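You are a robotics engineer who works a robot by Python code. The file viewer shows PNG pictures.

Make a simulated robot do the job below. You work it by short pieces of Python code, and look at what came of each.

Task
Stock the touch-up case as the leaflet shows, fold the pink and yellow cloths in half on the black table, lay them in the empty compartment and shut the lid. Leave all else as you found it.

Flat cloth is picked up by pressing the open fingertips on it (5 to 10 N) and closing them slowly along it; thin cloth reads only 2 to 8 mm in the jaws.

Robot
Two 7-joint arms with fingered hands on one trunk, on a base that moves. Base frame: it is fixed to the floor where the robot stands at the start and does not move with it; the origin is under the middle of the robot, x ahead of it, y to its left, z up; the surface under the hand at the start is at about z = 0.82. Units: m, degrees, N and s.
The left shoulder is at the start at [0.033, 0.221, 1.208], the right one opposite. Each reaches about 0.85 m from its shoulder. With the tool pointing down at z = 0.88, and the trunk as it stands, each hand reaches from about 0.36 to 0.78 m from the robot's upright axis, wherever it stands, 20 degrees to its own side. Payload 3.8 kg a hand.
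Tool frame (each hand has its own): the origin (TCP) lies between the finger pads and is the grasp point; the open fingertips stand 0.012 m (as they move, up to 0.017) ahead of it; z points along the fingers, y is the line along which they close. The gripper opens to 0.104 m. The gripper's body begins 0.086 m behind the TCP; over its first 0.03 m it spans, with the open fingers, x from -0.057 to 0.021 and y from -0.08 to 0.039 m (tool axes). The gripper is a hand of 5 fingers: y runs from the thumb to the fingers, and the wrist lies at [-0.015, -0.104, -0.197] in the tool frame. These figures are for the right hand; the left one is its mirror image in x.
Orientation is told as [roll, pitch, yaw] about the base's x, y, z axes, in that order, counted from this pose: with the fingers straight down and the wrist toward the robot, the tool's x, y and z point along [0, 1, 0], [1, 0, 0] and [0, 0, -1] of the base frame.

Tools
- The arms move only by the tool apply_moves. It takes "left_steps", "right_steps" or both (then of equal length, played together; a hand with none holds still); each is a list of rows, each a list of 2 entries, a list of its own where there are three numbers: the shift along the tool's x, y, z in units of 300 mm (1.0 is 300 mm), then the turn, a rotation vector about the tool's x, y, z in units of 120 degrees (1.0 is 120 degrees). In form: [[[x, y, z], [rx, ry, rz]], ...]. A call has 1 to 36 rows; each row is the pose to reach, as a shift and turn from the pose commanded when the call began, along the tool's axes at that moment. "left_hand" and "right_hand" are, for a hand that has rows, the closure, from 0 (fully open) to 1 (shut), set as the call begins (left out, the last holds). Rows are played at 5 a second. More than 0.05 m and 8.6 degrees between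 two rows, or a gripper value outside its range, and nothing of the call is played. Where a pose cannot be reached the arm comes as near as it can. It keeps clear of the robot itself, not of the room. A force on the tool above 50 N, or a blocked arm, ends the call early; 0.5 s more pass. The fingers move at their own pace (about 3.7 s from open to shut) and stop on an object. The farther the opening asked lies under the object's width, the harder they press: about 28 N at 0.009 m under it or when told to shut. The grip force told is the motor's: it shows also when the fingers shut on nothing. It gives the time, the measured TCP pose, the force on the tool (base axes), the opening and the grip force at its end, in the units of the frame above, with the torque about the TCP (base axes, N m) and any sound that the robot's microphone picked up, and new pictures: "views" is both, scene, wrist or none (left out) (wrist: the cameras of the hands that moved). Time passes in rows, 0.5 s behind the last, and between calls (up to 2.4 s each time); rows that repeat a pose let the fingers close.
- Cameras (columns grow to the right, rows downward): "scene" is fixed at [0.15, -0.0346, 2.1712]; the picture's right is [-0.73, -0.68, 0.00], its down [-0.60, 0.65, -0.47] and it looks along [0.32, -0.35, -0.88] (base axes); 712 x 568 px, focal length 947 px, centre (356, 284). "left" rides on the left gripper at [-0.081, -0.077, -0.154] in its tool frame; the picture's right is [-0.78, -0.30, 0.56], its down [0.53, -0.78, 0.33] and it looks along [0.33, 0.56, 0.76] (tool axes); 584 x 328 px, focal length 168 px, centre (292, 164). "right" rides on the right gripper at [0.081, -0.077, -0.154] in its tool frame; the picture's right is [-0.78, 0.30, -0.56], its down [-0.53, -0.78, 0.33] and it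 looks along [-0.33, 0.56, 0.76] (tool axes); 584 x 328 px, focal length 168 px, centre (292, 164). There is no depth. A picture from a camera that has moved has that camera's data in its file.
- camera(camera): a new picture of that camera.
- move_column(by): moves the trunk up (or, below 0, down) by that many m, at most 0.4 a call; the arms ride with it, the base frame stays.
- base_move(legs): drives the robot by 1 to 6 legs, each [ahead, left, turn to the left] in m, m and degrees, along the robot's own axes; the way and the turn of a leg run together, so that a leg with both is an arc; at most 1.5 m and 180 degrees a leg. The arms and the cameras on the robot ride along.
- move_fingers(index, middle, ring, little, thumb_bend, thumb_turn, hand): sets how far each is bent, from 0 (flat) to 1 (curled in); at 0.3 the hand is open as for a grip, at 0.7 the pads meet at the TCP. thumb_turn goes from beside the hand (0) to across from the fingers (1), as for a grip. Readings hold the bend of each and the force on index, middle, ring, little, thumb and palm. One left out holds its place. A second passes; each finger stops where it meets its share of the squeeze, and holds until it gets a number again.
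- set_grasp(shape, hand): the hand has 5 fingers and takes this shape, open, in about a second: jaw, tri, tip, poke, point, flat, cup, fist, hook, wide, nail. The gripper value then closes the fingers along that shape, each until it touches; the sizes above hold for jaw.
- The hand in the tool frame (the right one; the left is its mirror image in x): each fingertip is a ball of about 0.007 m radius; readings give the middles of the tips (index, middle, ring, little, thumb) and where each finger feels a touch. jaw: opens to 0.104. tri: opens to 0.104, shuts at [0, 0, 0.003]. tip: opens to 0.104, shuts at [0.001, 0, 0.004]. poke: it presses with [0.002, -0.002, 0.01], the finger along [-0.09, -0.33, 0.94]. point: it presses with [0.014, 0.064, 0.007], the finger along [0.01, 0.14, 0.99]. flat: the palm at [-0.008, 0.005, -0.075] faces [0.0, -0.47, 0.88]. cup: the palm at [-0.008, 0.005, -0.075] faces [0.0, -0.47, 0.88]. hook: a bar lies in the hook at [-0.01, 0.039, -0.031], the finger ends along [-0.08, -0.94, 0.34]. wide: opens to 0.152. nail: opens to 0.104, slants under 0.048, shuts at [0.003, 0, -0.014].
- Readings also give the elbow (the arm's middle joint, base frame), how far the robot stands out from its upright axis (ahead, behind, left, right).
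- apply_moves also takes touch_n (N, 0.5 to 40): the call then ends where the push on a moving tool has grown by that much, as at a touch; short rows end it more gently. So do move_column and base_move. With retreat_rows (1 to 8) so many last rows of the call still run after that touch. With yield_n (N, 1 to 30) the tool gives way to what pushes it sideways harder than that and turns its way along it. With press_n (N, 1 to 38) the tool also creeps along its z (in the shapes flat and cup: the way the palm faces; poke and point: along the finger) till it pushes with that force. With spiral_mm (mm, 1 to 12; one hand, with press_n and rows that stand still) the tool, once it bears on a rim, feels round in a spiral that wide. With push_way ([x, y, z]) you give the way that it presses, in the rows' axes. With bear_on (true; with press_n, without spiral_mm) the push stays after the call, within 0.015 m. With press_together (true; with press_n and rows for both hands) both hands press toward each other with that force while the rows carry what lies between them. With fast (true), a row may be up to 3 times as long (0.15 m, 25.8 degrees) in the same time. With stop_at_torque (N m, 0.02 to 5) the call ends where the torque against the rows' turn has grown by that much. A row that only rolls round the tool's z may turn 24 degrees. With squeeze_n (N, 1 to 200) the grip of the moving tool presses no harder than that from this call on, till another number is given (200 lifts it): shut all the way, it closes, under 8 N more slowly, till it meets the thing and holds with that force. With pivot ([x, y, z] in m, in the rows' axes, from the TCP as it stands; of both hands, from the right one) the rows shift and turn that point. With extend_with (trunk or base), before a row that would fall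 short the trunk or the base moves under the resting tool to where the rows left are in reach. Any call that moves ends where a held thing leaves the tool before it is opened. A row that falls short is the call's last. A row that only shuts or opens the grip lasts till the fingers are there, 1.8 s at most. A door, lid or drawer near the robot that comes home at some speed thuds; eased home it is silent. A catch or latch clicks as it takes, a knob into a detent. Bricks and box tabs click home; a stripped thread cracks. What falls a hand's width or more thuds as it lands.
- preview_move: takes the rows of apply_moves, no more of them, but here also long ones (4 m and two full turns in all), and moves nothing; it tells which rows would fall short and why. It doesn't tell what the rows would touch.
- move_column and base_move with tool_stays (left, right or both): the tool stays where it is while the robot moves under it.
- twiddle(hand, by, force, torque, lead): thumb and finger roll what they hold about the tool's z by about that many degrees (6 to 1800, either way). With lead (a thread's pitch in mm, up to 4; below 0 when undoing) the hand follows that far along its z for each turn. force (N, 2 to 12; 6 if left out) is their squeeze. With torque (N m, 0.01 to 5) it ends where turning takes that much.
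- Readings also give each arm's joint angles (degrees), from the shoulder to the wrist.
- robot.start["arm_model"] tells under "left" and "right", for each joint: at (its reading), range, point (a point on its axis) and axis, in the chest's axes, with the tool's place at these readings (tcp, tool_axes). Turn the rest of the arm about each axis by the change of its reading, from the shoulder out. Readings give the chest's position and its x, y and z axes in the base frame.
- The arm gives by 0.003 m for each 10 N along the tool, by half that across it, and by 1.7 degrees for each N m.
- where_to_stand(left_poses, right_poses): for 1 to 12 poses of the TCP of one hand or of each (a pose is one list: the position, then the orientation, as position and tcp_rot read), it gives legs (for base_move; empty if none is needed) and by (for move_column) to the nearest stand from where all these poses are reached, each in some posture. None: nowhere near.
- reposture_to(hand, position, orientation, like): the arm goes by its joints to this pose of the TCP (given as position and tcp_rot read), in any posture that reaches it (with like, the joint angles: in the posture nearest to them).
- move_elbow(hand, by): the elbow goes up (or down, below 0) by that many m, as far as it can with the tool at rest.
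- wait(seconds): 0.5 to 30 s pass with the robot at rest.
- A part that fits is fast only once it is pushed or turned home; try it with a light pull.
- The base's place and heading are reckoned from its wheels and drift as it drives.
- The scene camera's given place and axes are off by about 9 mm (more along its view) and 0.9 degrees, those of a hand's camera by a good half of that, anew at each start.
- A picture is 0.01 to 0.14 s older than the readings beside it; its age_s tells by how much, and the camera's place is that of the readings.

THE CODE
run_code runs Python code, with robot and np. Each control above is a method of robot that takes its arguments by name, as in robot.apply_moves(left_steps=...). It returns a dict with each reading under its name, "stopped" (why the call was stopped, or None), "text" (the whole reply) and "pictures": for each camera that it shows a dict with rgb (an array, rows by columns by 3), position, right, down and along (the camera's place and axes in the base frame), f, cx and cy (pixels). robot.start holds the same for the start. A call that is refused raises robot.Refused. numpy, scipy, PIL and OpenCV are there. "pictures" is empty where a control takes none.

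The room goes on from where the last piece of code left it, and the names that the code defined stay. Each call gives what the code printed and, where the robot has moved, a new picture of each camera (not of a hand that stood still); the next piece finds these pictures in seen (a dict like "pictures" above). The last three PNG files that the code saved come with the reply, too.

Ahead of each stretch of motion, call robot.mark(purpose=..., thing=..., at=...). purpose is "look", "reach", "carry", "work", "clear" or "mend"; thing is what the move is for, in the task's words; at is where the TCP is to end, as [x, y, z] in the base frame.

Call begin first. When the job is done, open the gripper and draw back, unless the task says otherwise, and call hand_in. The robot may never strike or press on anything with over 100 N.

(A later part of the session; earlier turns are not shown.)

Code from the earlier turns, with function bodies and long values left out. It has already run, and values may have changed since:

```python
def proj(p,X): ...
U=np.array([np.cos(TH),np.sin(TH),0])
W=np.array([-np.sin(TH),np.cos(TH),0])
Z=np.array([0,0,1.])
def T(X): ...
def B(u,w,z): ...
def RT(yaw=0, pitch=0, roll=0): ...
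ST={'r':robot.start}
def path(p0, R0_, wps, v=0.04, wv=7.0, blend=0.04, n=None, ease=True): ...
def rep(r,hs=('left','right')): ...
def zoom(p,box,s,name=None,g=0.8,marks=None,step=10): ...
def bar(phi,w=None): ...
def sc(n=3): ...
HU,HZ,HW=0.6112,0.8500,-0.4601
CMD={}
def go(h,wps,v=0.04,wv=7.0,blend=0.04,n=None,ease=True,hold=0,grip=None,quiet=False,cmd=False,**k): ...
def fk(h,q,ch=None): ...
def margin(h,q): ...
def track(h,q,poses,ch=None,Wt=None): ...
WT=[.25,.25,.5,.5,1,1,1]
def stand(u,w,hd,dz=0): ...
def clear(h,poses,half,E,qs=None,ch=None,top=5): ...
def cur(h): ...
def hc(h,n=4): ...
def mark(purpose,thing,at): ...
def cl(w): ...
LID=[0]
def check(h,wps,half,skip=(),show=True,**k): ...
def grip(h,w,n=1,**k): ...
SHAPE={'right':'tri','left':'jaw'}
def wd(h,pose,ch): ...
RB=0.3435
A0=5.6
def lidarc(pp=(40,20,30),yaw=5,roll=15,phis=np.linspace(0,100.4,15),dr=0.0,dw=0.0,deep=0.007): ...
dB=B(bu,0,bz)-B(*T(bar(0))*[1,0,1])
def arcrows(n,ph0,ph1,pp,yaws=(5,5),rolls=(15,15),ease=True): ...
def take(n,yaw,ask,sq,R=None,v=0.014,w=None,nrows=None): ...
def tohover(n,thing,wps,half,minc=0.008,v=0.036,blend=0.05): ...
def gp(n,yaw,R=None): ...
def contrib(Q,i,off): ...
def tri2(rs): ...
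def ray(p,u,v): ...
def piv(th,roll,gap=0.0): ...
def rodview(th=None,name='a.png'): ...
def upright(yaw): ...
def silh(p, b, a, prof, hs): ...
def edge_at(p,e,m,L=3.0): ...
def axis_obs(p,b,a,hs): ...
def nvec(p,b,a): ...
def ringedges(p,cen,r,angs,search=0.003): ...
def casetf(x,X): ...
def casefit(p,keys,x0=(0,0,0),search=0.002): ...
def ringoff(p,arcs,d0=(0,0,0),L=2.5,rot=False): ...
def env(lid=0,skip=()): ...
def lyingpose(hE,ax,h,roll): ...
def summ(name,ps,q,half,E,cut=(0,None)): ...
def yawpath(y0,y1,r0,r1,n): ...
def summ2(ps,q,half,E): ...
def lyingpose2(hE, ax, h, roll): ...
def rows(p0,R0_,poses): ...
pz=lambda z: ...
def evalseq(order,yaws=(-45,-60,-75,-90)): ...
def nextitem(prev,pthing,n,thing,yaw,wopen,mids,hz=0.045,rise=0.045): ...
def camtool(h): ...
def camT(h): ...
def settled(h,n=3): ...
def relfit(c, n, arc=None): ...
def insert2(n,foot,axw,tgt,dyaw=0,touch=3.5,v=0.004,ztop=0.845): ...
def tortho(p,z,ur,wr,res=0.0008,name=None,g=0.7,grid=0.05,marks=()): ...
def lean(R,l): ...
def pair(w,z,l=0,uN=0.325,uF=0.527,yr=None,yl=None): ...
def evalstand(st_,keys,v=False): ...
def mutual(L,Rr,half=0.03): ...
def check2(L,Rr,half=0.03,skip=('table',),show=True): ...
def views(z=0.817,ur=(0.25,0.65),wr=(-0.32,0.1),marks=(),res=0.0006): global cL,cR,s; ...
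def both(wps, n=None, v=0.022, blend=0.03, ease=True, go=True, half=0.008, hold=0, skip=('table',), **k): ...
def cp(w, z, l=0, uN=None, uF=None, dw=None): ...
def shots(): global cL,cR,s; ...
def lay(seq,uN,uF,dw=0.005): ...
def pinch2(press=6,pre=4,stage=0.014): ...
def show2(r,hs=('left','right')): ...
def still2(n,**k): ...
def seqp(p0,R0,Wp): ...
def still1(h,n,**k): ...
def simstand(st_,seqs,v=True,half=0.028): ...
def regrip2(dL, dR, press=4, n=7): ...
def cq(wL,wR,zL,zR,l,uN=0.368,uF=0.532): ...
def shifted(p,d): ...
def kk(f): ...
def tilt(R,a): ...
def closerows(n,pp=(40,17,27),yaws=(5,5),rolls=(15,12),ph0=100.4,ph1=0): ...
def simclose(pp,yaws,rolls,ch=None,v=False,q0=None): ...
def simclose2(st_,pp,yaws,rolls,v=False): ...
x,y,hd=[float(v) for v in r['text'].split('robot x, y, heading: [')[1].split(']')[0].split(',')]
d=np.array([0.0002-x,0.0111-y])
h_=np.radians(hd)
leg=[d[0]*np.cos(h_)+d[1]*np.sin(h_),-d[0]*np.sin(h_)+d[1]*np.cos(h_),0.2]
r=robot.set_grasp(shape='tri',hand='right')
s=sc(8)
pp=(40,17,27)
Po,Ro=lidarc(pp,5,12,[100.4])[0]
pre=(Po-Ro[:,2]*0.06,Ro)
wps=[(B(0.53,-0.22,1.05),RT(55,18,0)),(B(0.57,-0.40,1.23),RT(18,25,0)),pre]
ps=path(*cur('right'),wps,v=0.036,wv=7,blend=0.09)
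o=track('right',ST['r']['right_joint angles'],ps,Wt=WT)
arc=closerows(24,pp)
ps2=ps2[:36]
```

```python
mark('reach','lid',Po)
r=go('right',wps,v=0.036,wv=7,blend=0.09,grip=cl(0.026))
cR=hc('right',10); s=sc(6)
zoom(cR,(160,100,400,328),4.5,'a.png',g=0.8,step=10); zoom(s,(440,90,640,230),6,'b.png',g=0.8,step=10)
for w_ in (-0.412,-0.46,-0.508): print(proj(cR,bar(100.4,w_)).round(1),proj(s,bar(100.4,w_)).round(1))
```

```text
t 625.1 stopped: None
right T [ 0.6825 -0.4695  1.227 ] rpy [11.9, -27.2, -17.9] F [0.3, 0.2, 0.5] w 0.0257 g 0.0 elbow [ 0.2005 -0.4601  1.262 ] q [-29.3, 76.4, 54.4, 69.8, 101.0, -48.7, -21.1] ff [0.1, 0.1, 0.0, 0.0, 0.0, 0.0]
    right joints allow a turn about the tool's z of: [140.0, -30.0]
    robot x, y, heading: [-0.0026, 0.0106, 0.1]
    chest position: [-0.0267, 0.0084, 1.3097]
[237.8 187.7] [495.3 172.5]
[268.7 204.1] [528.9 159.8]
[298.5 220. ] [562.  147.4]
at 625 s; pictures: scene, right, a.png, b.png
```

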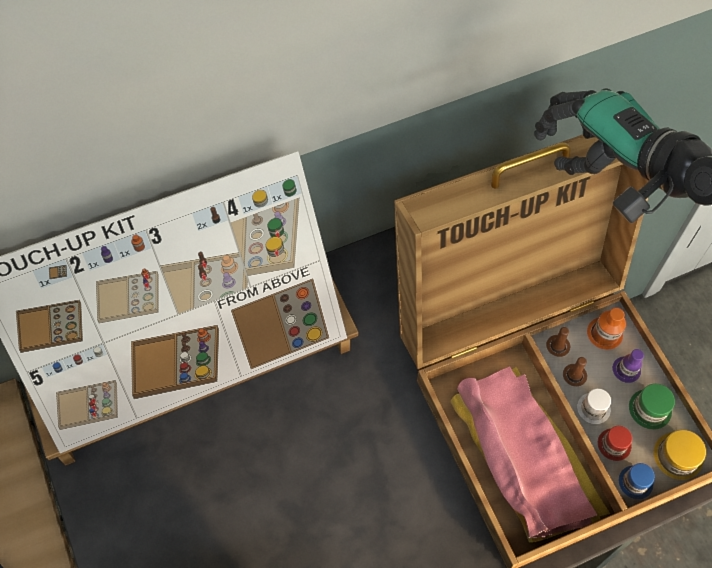

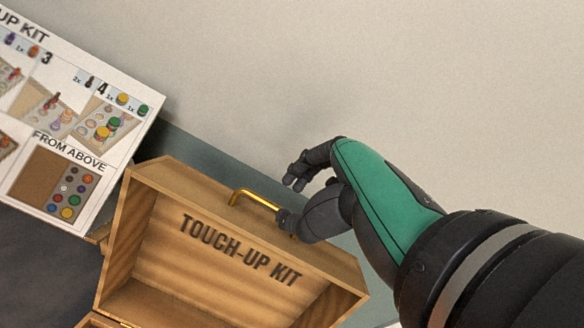

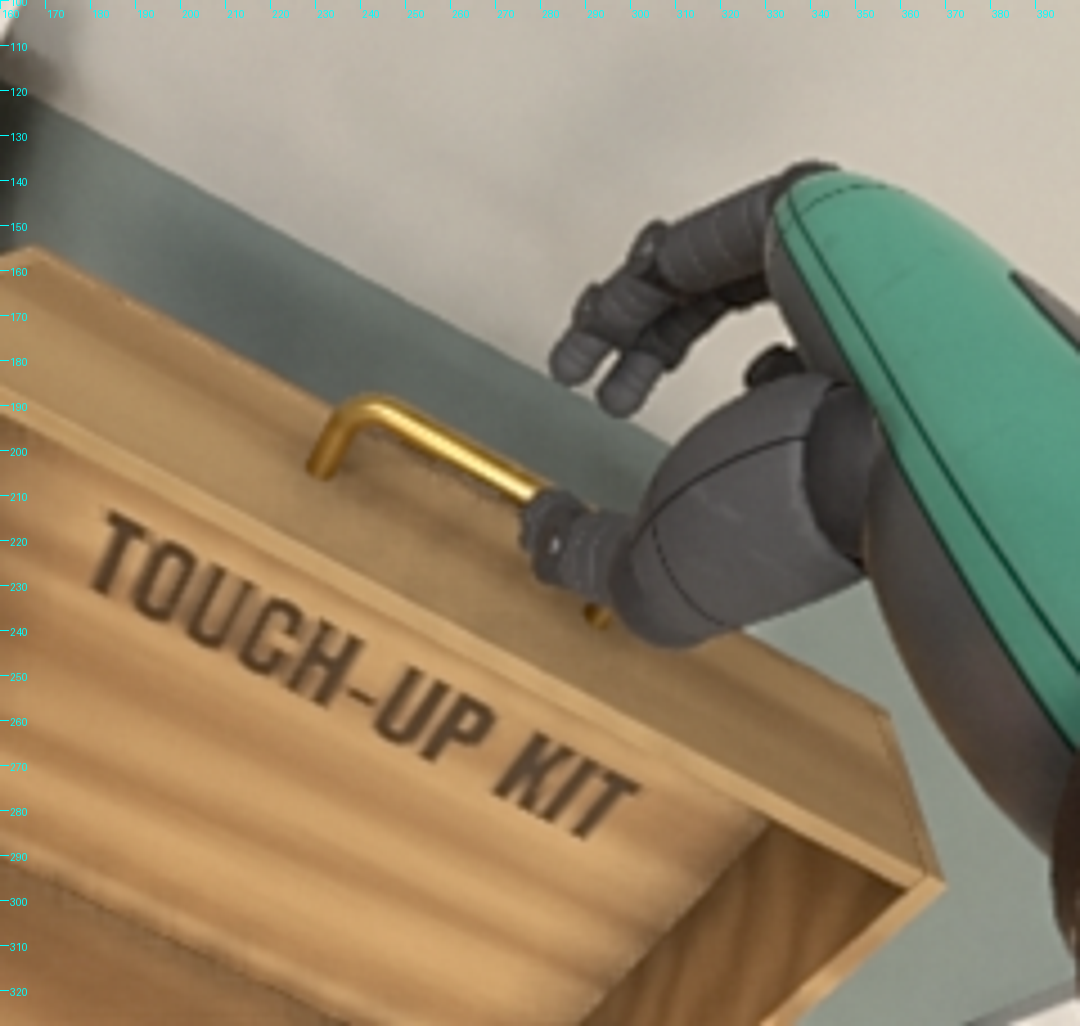

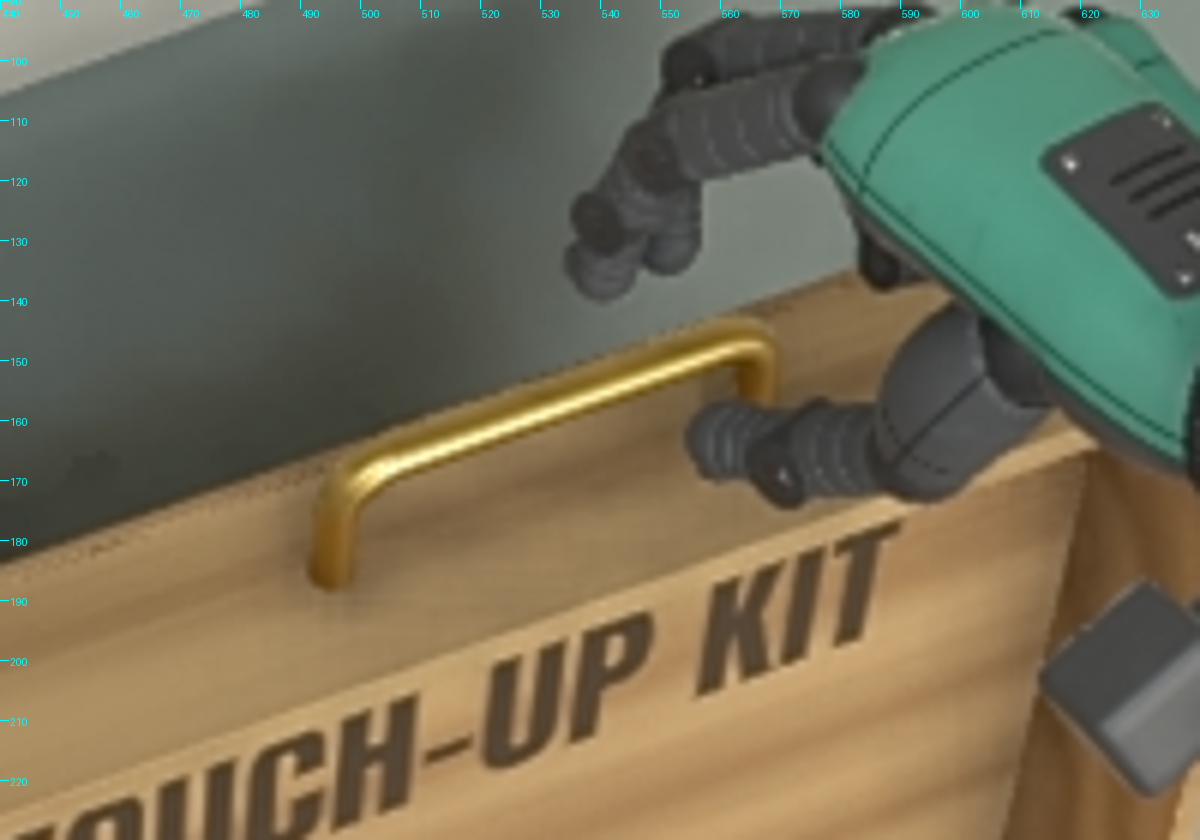

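```python
print(ST['r']['text'])
print(Po,T(Po),Ro)
```

```text
clock: 625.1
left_position: [0.328, -0.09, 0.95]
left_tcp_rot: [0.0, -8.0, -112.9]
left_contact_force: [0.1, 0.7, 0.0]
left_ft_torque: [-0.09, 0.03, 0.03]
left_width: 0.027
left_gripper_force: 0.0
left_shape: jaw
left_bend: [0.6, 0.6, 0.6, 0.6, 0.6, 1.0]
left_finger forces: [0.0, 0.0, 0.0, 0.0, 0.0, 0.1]
left_fingertips: [[-0.006, 0.0199, 0.0036], [0.0112, 0.0206, 0.0023], [0.028, 0.0214, 0.0001], [0.0431, 0.0224, -0.0127], [0.0, -0.0217, 0.0032]]
left_joint angles: [60.8, 23.9, -84.2, 94.0, -81.7, 55.1, 123.8]
left_elbow: [0.2558, 0.321, 1.1718]
right_position: [0.4448, -0.6988, 1.227]
right_tcp_rot: [11.9, -27.2, -17.9]
right_contact_force: [0.3, 0.2, 0.5]
right_ft_torque: [-0.01, 0.08, -0.04]
right_width: 0.0257
right_gripper_force: 0.0
right_shape: tri
right_bend: [0.59, 0.6, 0.95, 0.96, 0.6, 1.0]
right_finger forces: [0.1, 0.1, 0.0, 0.0, 0.0, 0.0]
right_fingertips: [[0.0075, 0.0199, 0.0038], [-0.0088, 0.0206, 0.0042], [-0.0251, -0.0068, -0.0556], [-0.0374, -0.0088, -0.0613], [-0.0003, -0.0209, 0.0026]]
right_joint angles: [-29.3, 76.4, 54.4, 69.8, 101.0, -48.7, -21.1]
right_elbow: [0.0048, -0.5019, 1.262]
right joints allow a turn about the tool's z of: [140.0, -30.0]
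trunk travel left (down, up): [-0.381, 0.076]
robot x, y, heading: [-0.0026, 0.0106, 0.1]
stands out: [0.48, 0.32, 0.38, 0.78]
chest position: [-0.0267, 0.0084, 1.3097]
chest axes: [[0.9999, 0.0001, -0.0168], [-0.0001, 1.0, 0.0001], [0.0168, -0.0001, 0.9999]]
[ 0.47339798 -0.69891056  1.17409264] [ 0.7089 -0.4584  1.1741] [[ 0.21249407  0.84739756  0.48658364]
 [ 0.95944174 -0.27533616  0.06051068]
 [ 0.18525067  0.4539905  -0.87153589]]
at 625 s; pictures: none, as the robot has not moved
```

```python
mark('reach','lid handle',Po)
r=go('right',[(Po,Ro)],v=0.022,touch_n=8,views='both')
print(r['right_fingertips'])
```

```text
t 627.9 stopped: None
right T [ 0.7087 -0.4544  1.1741] rpy [12.1, -26.7, -18.1] F [0.1, 0.3, 1.2] w 0.0257 g 0.0 elbow [ 0.2144 -0.4567  1.2748] q [-29.7, 80.9, 40.0, 65.7, 114.2, -37.3, -27.3] ff [0.0, 0.1, 0.0, 0.0, 0.5, 0.0]
    right joints allow a turn about the tool's z of: [130.0, -10.0]
    robot x, y, heading: [-0.0026, 0.0106, 0.1]
    chest position: [-0.0267, 0.0086, 1.3104]
[[0.0075, 0.0199, 0.0038], [-0.0088, 0.0206, 0.0042], [-0.0251, -0.0068, -0.0556], [-0.0374, -0.0088, -0.0613], [-0.0003, -0.0209, 0.0026]]
at 628 s; pictures: scene, right
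```

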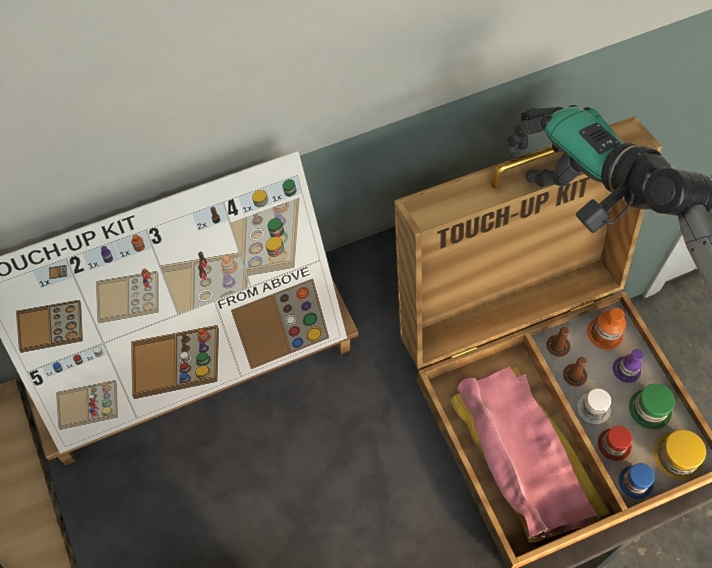

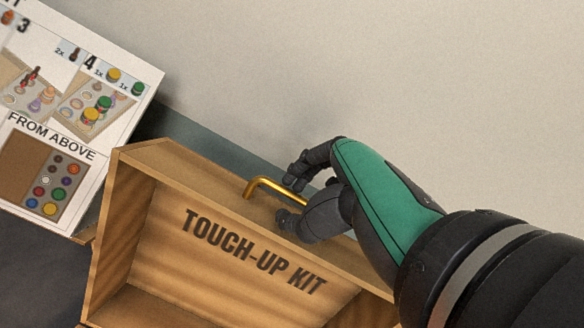

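```python
r=grip('right',0.0,n=1,squeeze_n=26,views='both')
rep(r,('right',))
print(r.get('right_touches',None))
```

```text
t 629.4 None w 0.0 g 25.7 ff [18.9, 0.1, 0.1, 0.1, 19.8, 0.0] F [2.1, 0.3, 0.8] [[0.0086, 0.0053, 0.0055], [-0.0086, -0.0013, 0.0014], [-0.0247, -0.0063, -0.057], [-0.0361, -0.0078, -0.0641], [0.0008, -0.0067, 0.0035]]
t 629.4 stopped: None
right T [ 0.7092 -0.4546  1.1737] rpy [12.2, -26.7, -18.3] F [2.1, 0.3, 0.8] w 0.0 g 25.7 elbow [ 0.2144 -0.4567  1.2748] q [-29.7, 80.8, 40.0, 65.7, 114.1, -37.2, -27.2] ff [18.9, 0.1, 0.1, 0.1, 19.8, 0.0]
    right joints allow a turn about the tool's z of: [130.0, -10.0]
    robot x, y, heading: [-0.0026, 0.0106, 0.1]
    chest position: [-0.0262, 0.008, 1.3105]
None
at 629 s; pictures: scene, right
```

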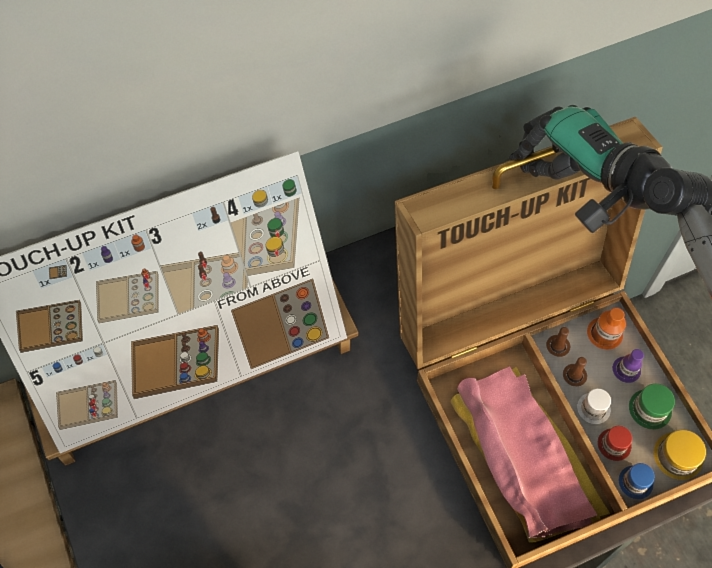

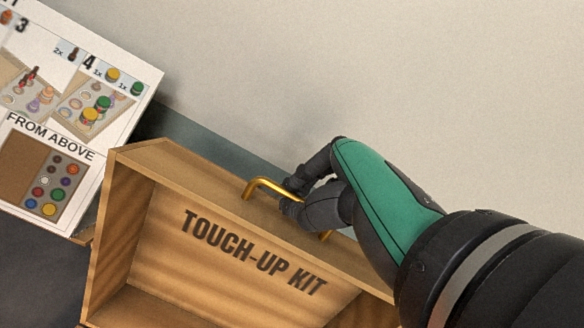

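```python
from PIL import Image
a=Image.fromarray(seen['right']['rgb']).crop((220,130,380,260)).resize((960,780),Image.LANCZOS); a.save('z1.png')
a=Image.fromarray(seen['scene']['rgb']).crop((470,90,650,220)).resize((1080,780),Image.LANCZOS); a.save('z2.png')
print(ST['r']['text'])
p0,R0_=cur('right')
ps=closerows(24,pp)
for p,R in ps: print(np.round(T(p),4))
print(robot.preview_move(right_steps=rows(p0,R0_,ps))['text'])
print(dB,HU,HZ,HW,RB,A0)
```

```text
clock: 629.4
left_position: [0.3284, -0.0901, 0.9498]
left_tcp_rot: [-0.1, -8.0, -112.9]
left_contact_force: [0.2, 0.6, 0.1]
left_mean force: [0.21, 0.59, 0.14]
left_ft_torque: [-0.07, 0.03, 0.02]
left_width: 0.027
left_gripper_force: 0.1
left_shape: jaw
left_bend: [0.6, 0.6, 0.6, 0.6, 0.6, 1.0]
left_finger forces: [0.1, 0.0, 0.0, 0.0, 0.1, 0.0]
left_fingertips: [[-0.006, 0.0199, 0.0036], [0.0112, 0.0206, 0.0023], [0.028, 0.0214, 0.0001], [0.0431, 0.0224, -0.0127], [0.0, -0.0217, 0.0032]]
left_joint angles: [60.7, 23.9, -84.2, 93.9, -81.7, 55.0, 123.7]
left_elbow: [0.2558, 0.321, 1.1718]
right_position: [0.4752, -0.6956, 1.1737]
right_tcp_rot: [12.2, -26.7, -18.3]
right_contact_force: [2.1, 0.3, 0.8]
right_mean force: [0.86, 0.03, 1.11]
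right_ft_torque: [0.03, 0.07, -0.26]
right_width: 0.0
right_gripper_force: 25.7
right_shape: tri
right_bend: [0.66, 0.73, 0.96, 0.97, 0.71, 1.0]
right_finger forces: [18.9, 0.1, 0.1, 0.1, 19.8, 0.0]
right_fingertips: [[0.0086, 0.0053, 0.0055], [-0.0086, -0.0013, 0.0014], [-0.0247, -0.0063, -0.057], [-0.0361, -0.0078, -0.0641], [0.0008, -0.0067, 0.0035]]
right_touch: [[0.0109, 0.0034, -0.0064], -, -, -, [0.0003, -0.0059, -0.0051]]
right_joint angles: [-29.7, 80.8, 40.0, 65.7, 114.1, -37.2, -27.2]
right_elbow: [0.0189, -0.5042, 1.2748]
right joints allow a turn about the tool's z of: [130.0, -10.0]
trunk travel left (down, up): [-0.381, 0.076]
robot x, y, heading: [-0.0026, 0.0106, 0.1]
stands out: [0.5, 0.32, 0.38, 0.78]
chest position: [-0.0262, 0.008, 1.3105]
chest axes: [[0.9999, 0.0004, -0.0171], [-0.0004, 1.0, 0.0003], [0.0171, -0.0002, 0.9999]]
[ 0.7025 -0.4564  1.1759]
[ 0.6868 -0.4564  1.1798]
[ 0.6617 -0.4564  1.1844]
[ 0.6334 -0.4564  1.1874]
[ 0.6051 -0.4563  1.1881]
[ 0.5767 -0.4563  1.1864]
[ 0.5487 -0.4563  1.1825]
[ 0.521  -0.4563  1.1762]
[ 0.494  -0.4563  1.1677]
[ 0.4678 -0.4563  1.1571]
[ 0.4426 -0.4563  1.1443]
[ 0.4185 -0.4563  1.1295]
[ 0.3958 -0.4563  1.1128]
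[ 0.3745 -0.4563  1.0943]
[ 0.3552 -0.4562  1.0743]
[ 0.3376 -0.4562  1.0527]
[ 0.3219 -0.4561  1.0298]
[ 0.3082 -0.4561  1.0056]
[ 0.2965 -0.4561  0.9804]
[ 0.287  -0.456   0.9543]
[ 0.2797 -0.456   0.9275]
[ 0.2751 -0.4559  0.9039]
[ 0.2732 -0.4559  0.8892]
[ 0.2726 -0.4559  0.8836]
every row is in reach
right fingertips at the last pose, as now bent (base frame): [[0.081, -0.517, 0.884], [0.072, -0.533, 0.879], [0.026, -0.55, 0.916], [0.019, -0.561, 0.918], [0.07, -0.522, 0.876]]
[-0.00080939  0.00034357  0.00530419] 0.6112 0.85 -0.4601 0.3435 5.6
at 629 s; pictures: scene, z1.png, z2.png
```

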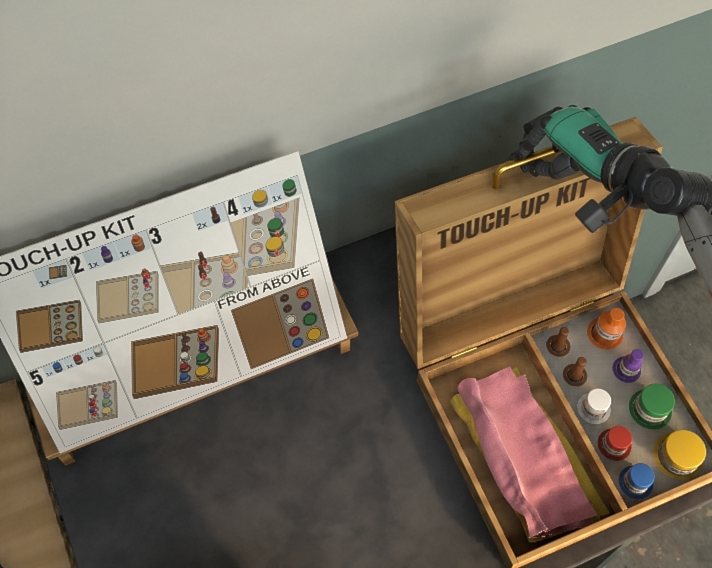

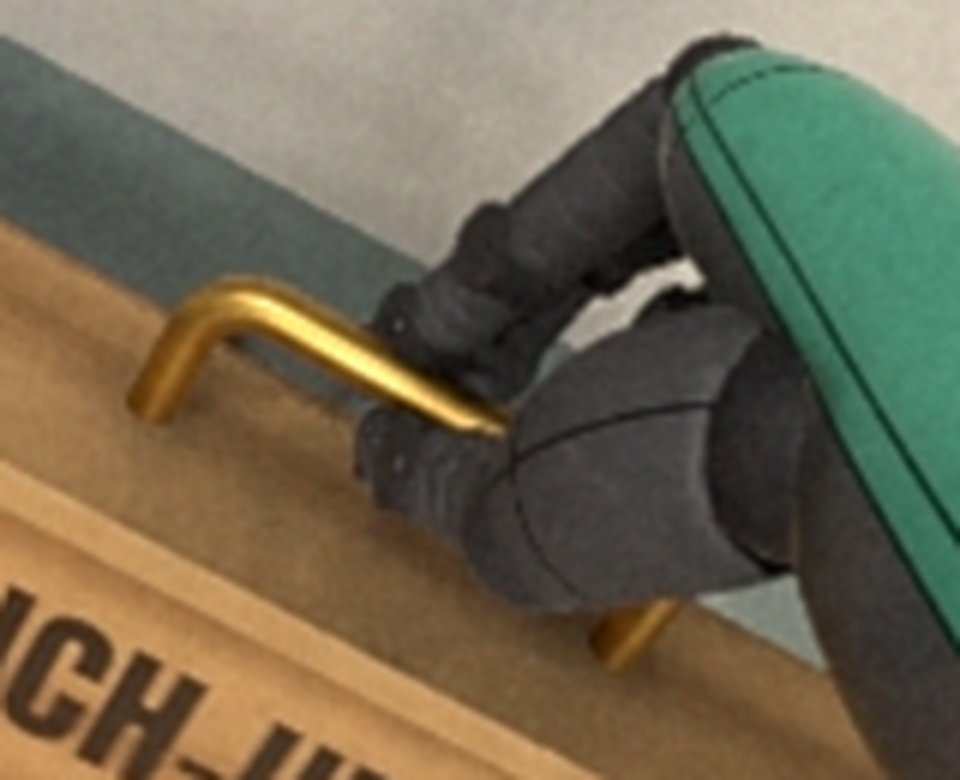

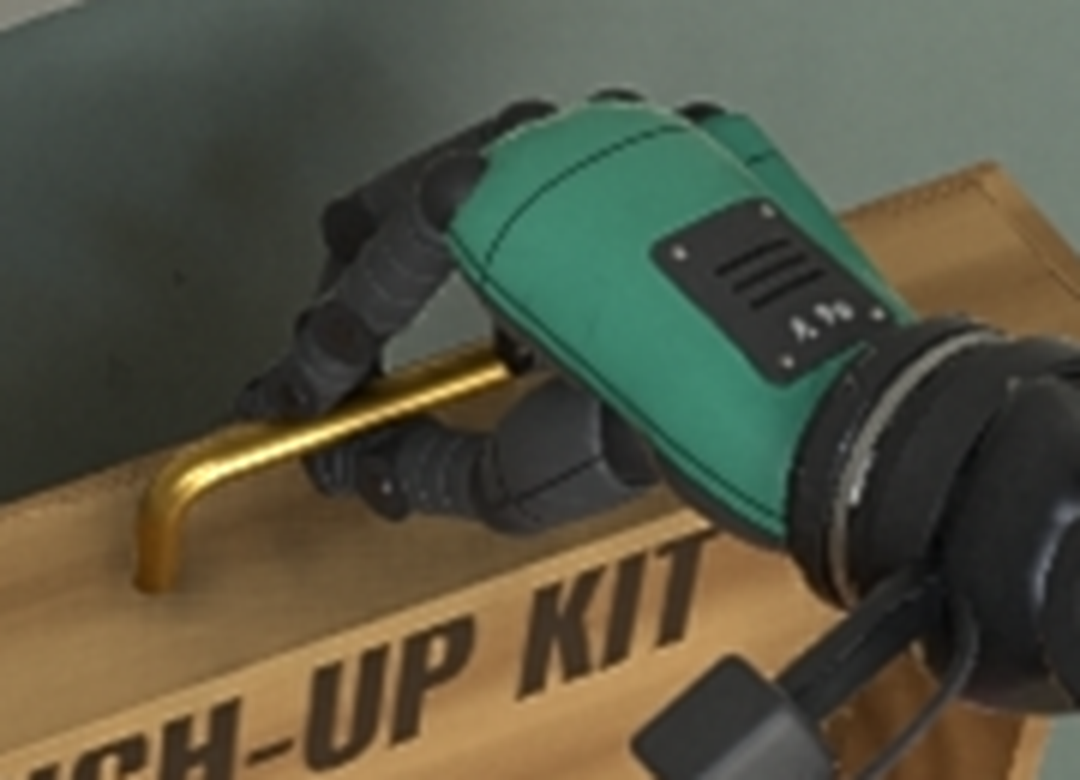

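```python
ps=arcrows(24,100.4,3.0,pp,(5,5),(15,12))
mark('work','lid',ps[-1][0])
p0,R0_=cur('right')
r=robot.apply_moves(right_steps=rows(p0,R0_,ps),views='both'); ST['r']=r; CMD['right']=ps[-1]
rep(r,('right',)); print(r['right_touch'],r['right_ft_torque'])
```

```text
t 634.7 stopped: None
right T [ 0.274  -0.4588  0.9041] rpy [14.9, -38.5, -18.0] F [1.1, -7.6, -3.3] w 0.0 g 25.5 elbow [-0.0957 -0.2916  1.1121] q [-48.7, -1.6, 65.2, 91.2, 130.1, -64.9, -92.9] ff [15.3, 0.0, 0.1, 0.0, 27.3, 0.0]
    right joints allow a turn about the tool's z of: [50.0, -110.0]
    robot x, y, heading: [-0.0026, 0.0106, 0.1]
    chest position: [-0.0266, 0.0064, 1.311]
[[0.0108, 0.0039, -0.0119], None, None, None, [0.0, -0.0047, -0.0091]] [0.15, 0.04, -0.08]
at 635 s; pictures: scene, right
```

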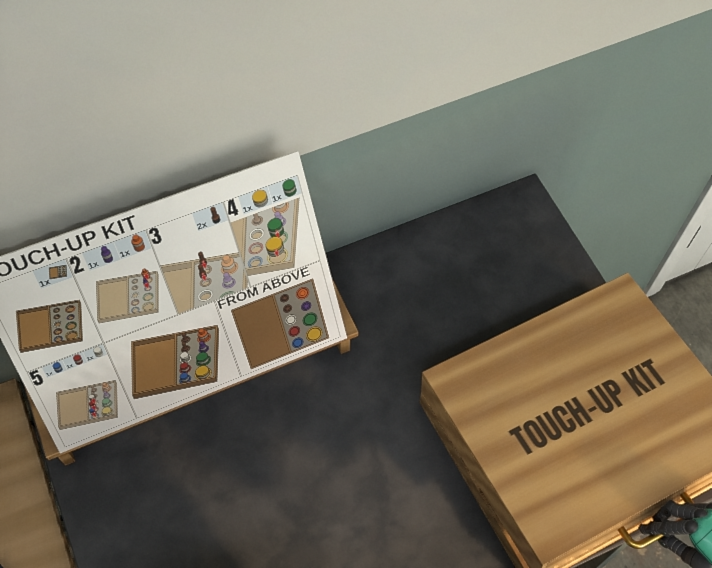

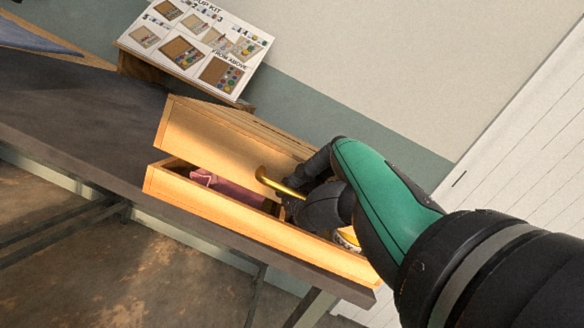

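```python
p0,R0_=cur('right')
tgt=arcrows(6,3.0,-1.0,pp,(5,5),(15,12),ease=False)
off=(p0-CMD['right'][0]); off=W*(off@W)-W*0.001
ps=[(p+off,R) for p,R in tgt]
for p,R in ps: print(np.round(T(p),4))
mark('work','lid',ps[-1][0])
r=robot.apply_moves(right_steps=rows(p0,R0_,ps),touch_n=8,views='both'); ST['r']=r; CMD['right']=cur('right')
rep(r,('right',)); print(r['right_touch'],r['right_ft_torque'])
a=Image.fromarray(r['pictures']['right']['rgb']).crop((130,80,400,300)).resize((1080,880),Image.LANCZOS); a.save('z1.png')
```

```text
[ 0.2742 -0.4633  0.8973]
[ 0.2737 -0.4633  0.8934]
[ 0.2732 -0.4633  0.8895]
[ 0.2728 -0.4633  0.8856]
[ 0.2724 -0.4633  0.8817]
[ 0.2721 -0.4633  0.8777]
t 636.5 stopped: None
right T [ 0.271  -0.4588  0.8781] rpy [15.0, -39.6, -18.1] F [0.4, -5.0, -0.7] w 0.0 g 26.1 elbow [-0.0831 -0.2905  1.0999] q [-45.4, -0.8, 64.8, 84.9, 130.1, -67.5, -97.5] ff [12.7, 0.1, 0.0, 0.1, 28.0, 0.0]
    right joints allow a turn about the tool's z of: [60.0, -100.0]
    robot x, y, heading: [-0.0026, 0.0105, 0.1]
    chest position: [-0.0269, 0.0071, 1.3112]
[[0.0101, 0.004, -0.0123], None, None, None, [-0.0003, -0.0035, -0.0071]] [0.11, 0.08, -0.1]
at 636 s; pictures: scene, right, z1.png
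```

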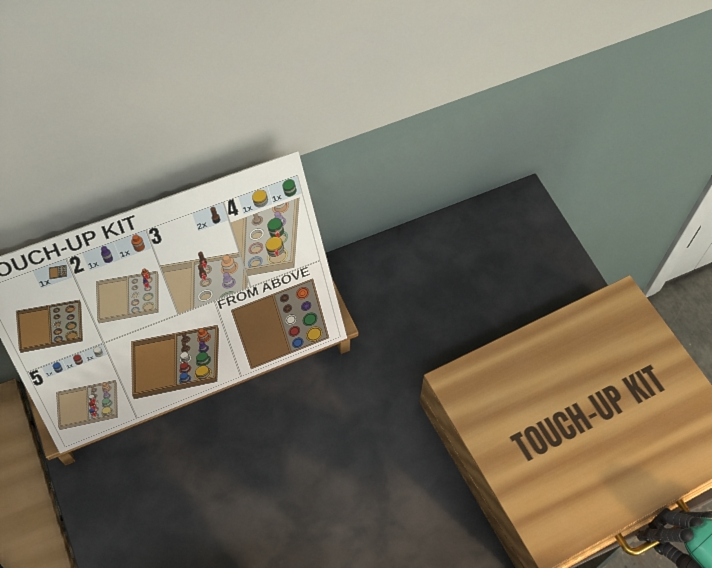

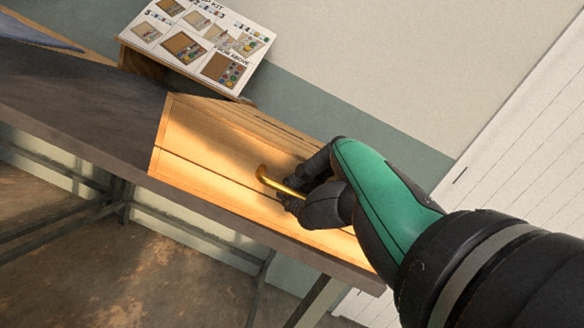

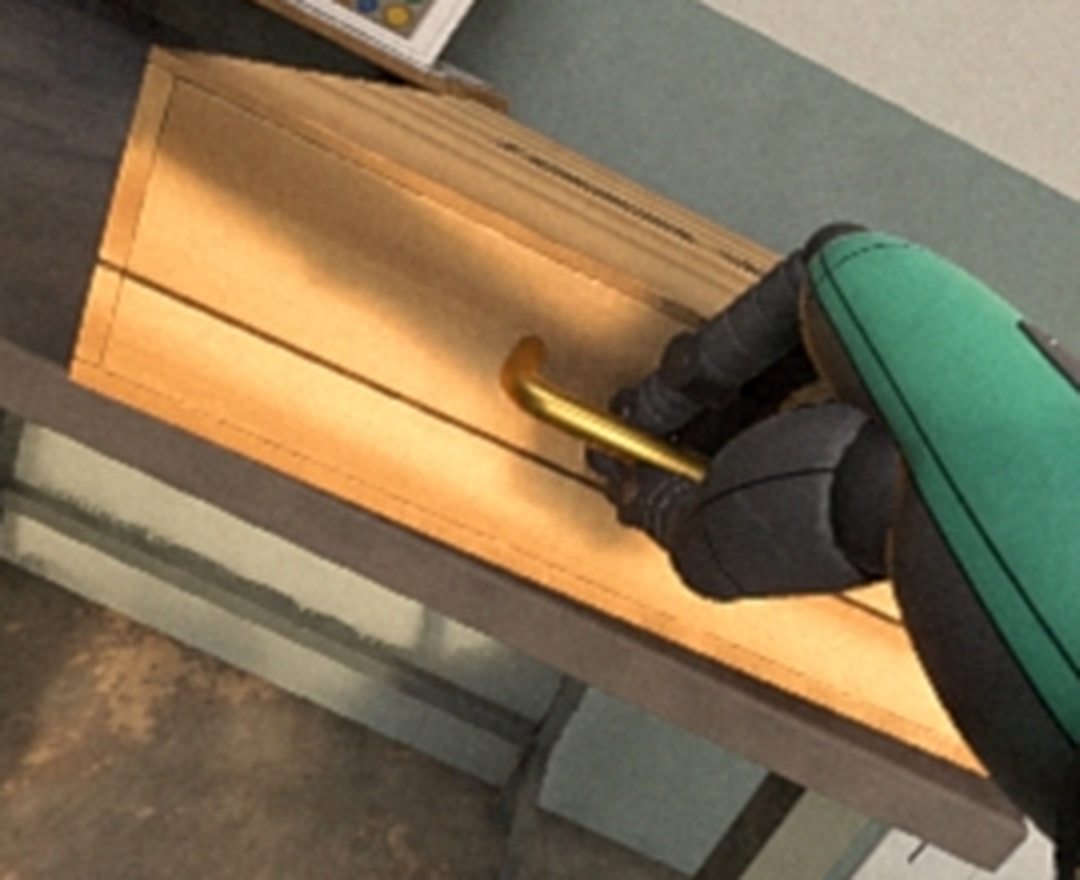

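```python
p0,R0_=cur('right')
ps=[(p0+np.array([0,0,-0.002*(i+1)]),R0_) for i in range(4)]
r=robot.apply_moves(right_steps=rows(p0,R0_,ps),touch_n=5,views='both'); ST['r']=r; CMD['right']=cur('right')
rep(r,('right',)); print(r['right_touch'],r['right_ft_torque'])
a=Image.fromarray(r['pictures']['right']['rgb']).crop((130,80,400,300)).resize((1080,880),Image.LANCZOS); a.save('z1.png')
```

```text
t 637.8 stopped: stopped in row 4 (right hand): the force on the tool changed by as much as was asked; the commanded pose now lies on the row's line, as far along as the tool got
right T [ 0.2716 -0.4591  0.8791] rpy [14.8, -39.6, -18.1] F [5.0, 0.2, -2.5] w 0.0 g 25.9 elbow [-0.0823 -0.2901  1.099 ] q [-45.2, -0.8, 65.1, 84.8, 130.0, -67.6, -97.4] ff [17.0, 0.1, 0.0, 0.1, 28.0, 0.0]
    right joints allow a turn about the tool's z of: [60.0, -100.0]
    robot x, y, heading: [-0.0025, 0.0107, 0.1]
    chest position: [-0.026, 0.0084, 1.311]
    stopped in row 4 (right hand): the force on the tool changed by as much as was asked; the commanded pose now lies on the row's line, as far along as the tool got
[[0.0099, 0.004, -0.0137], None, None, None, [-0.0004, -0.0034, -0.0074]] [0.05, 0.12, -0.18]
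at 638 s; pictures: scene, z1.png
```

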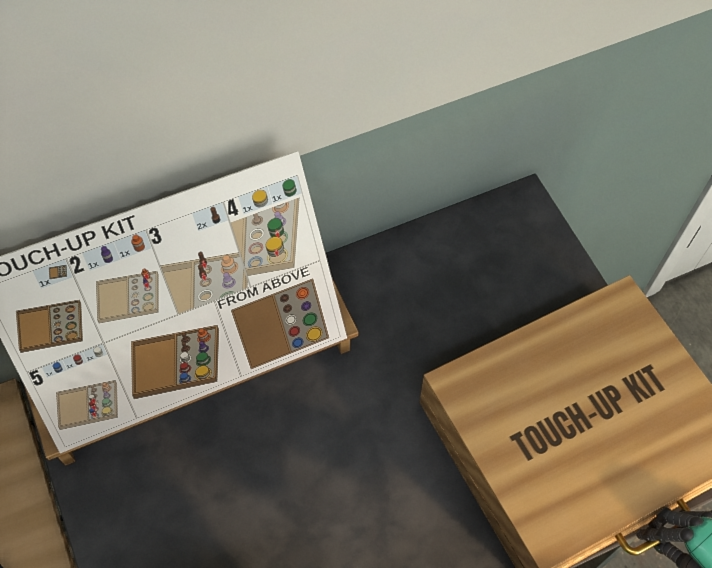

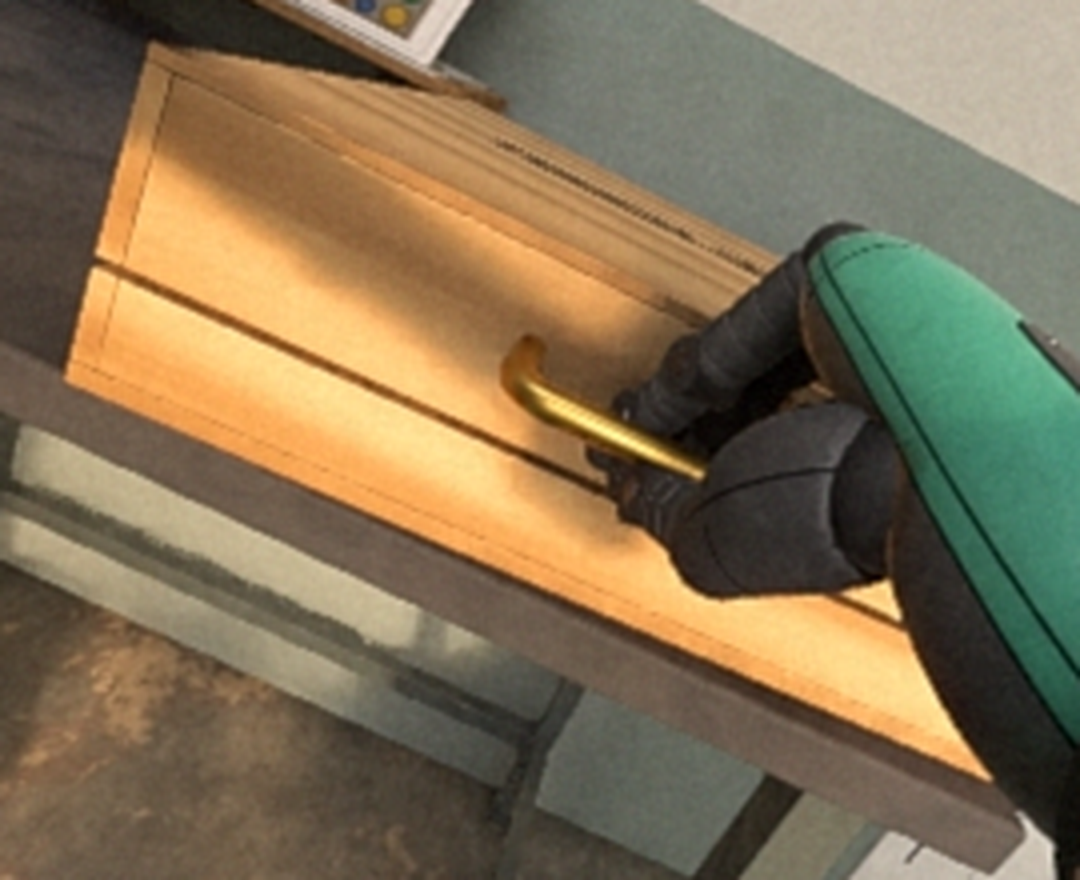

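```python
p0,R0_=cur('right')
pe=p0-R0_[:,2]*0.10
mark('clear','lid handle',pe)
ps=path(p0,R0_,[(pe,R0_)],0.025,7.0,0.04,None,True)
print(np.round(T(pe),4),robot.preview_move(right_steps=rows(p0,R0_,ps))['text'])
r=grip('right',0.025,n=1,views='both'); rep(r,('right',))
a=Image.fromarray(r['pictures']['right']['rgb']).crop((130,80,400,300)).resize((1080,880),Image.LANCZOS); a.save('z1.png')
```

```text
[ 0.2127 -0.4933  0.9536] every row is in reach
right fingertips at the last pose, as now bent (base frame): [[0.011, -0.525, 0.951], [-0.003, -0.542, 0.947], [-0.046, -0.56, 0.991], [-0.052, -0.572, 0.993], [0.003, -0.532, 0.948]]
t 639.9 None w 0.0257 g 0.0 ff [0.1, 14.3, 0.0, 0.0, 0.1, 0.0] F [-14.9, 1.9, -1.2] [[0.009, 0.0205, 0.004], [-0.0078, 0.0159, 0.0018], [-0.0252, -0.0072, -0.0562], [-0.0364, -0.0078, -0.0623], [0.0001, -0.0211, 0.0029]]
t 639.9 stopped: None
right T [ 0.2624 -0.4635  0.8793] rpy [15.0, -39.8, -18.9] F [-14.9, 1.9, -1.2] w 0.0257 g 0.0 elbow [-0.0848 -0.2891  1.1   ] q [-45.5, -1.2, 65.6, 84.4, 130.4, -68.0, -97.6] ff [0.1, 14.3, 0.0, 0.0, 0.1, 0.0]
    right joints allow a turn about the tool's z of: [60.0, -110.0]
    robot x, y, heading: [-0.0028, 0.0106, 0.1]
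    chest position: [-0.0302, 0.0085, 1.3109]
at 640 s; pictures: scene, right, z1.png
```

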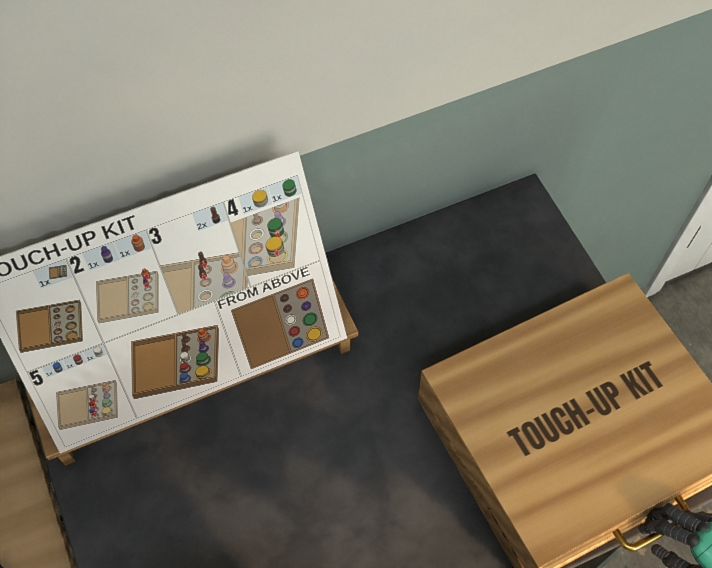

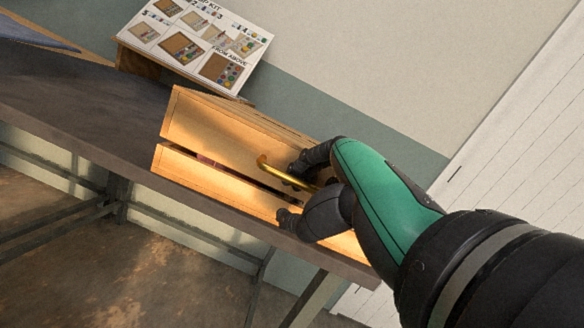

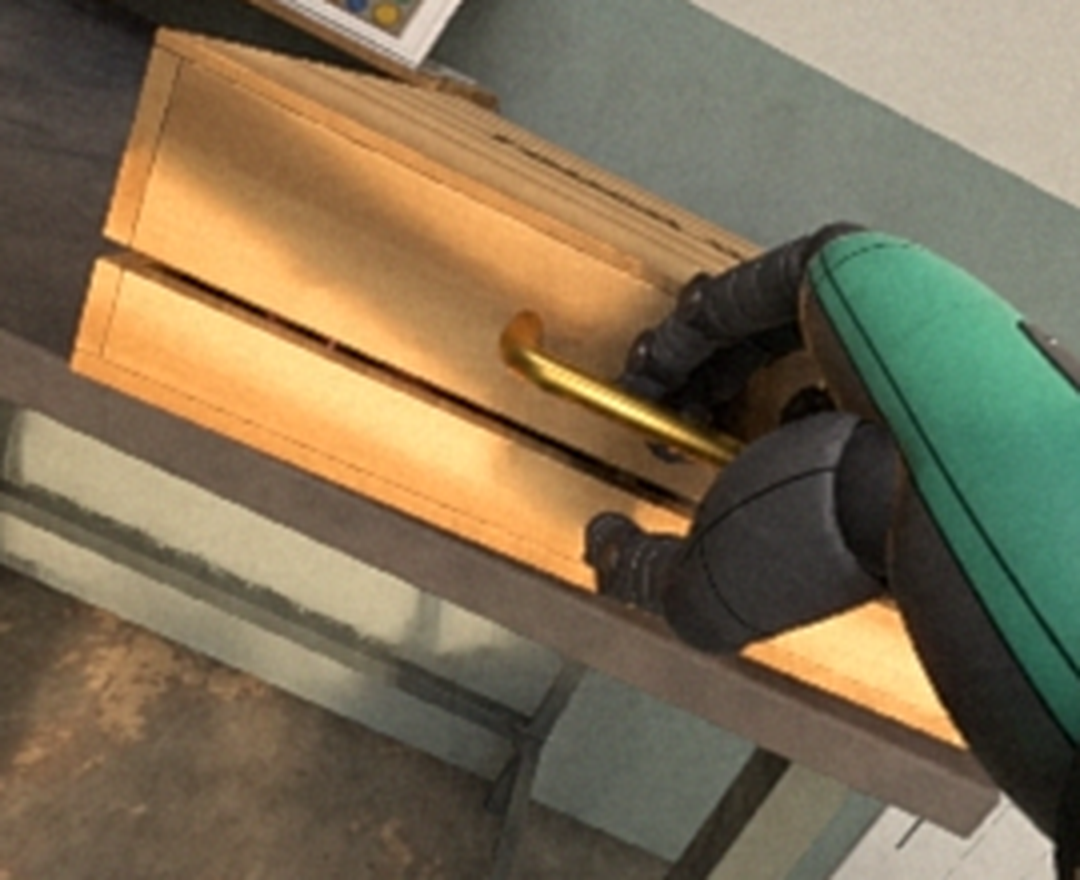

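```python
p0,R0_=cur('right')
Z=np.array([0,0,1.])
ps=[(p0-U*0.004,R0_),(p0-U*0.008,R0_),(p0-U*0.010,R0_)]
mark('mend','lid',p0-U*0.002)
r=robot.apply_moves(right_steps=rows(p0,R0_,ps),views='both'); ST['r']=r; CMD['right']=cur('right')
rep(r,('right',)); print(r['right_touch'] if 'right_touch' in r else None,r['right_fingertips'])
a=Image.fromarray(r['pictures']['right']['rgb']).crop((130,80,400,300)).resize((1080,880),Image.LANCZOS); a.save('z1.png')
```

```text
t 641.4 stopped: None
right T [ 0.2594 -0.4599  0.876 ] rpy [14.9, -39.8, -18.4] F [-2.8, 0.4, -0.6] w 0.0273 g 0.1 elbow [-0.0847 -0.287   1.0999] q [-45.5, -1.7, 65.6, 84.0, 130.4, -68.8, -98.4] ff [2.8, 5.3, 0.1, 0.1, 0.0, 0.1]
    right joints allow a turn about the tool's z of: [60.0, -100.0]
    robot x, y, heading: [-0.0025, 0.0105, 0.1]
    chest position: [-0.0274, 0.008, 1.311]
[[0.0096, 0.0225, -0.0075], [-0.0102, 0.0437, -0.0011], None, None, None] [[0.0084, 0.0208, 0.0035], [-0.009, 0.0254, 0.0062], [-0.0252, -0.0072, -0.0562], [-0.0364, -0.0078, -0.0623], [0.0001, -0.0211, 0.0029]]
at 641 s; pictures: scene, right, z1.png
```

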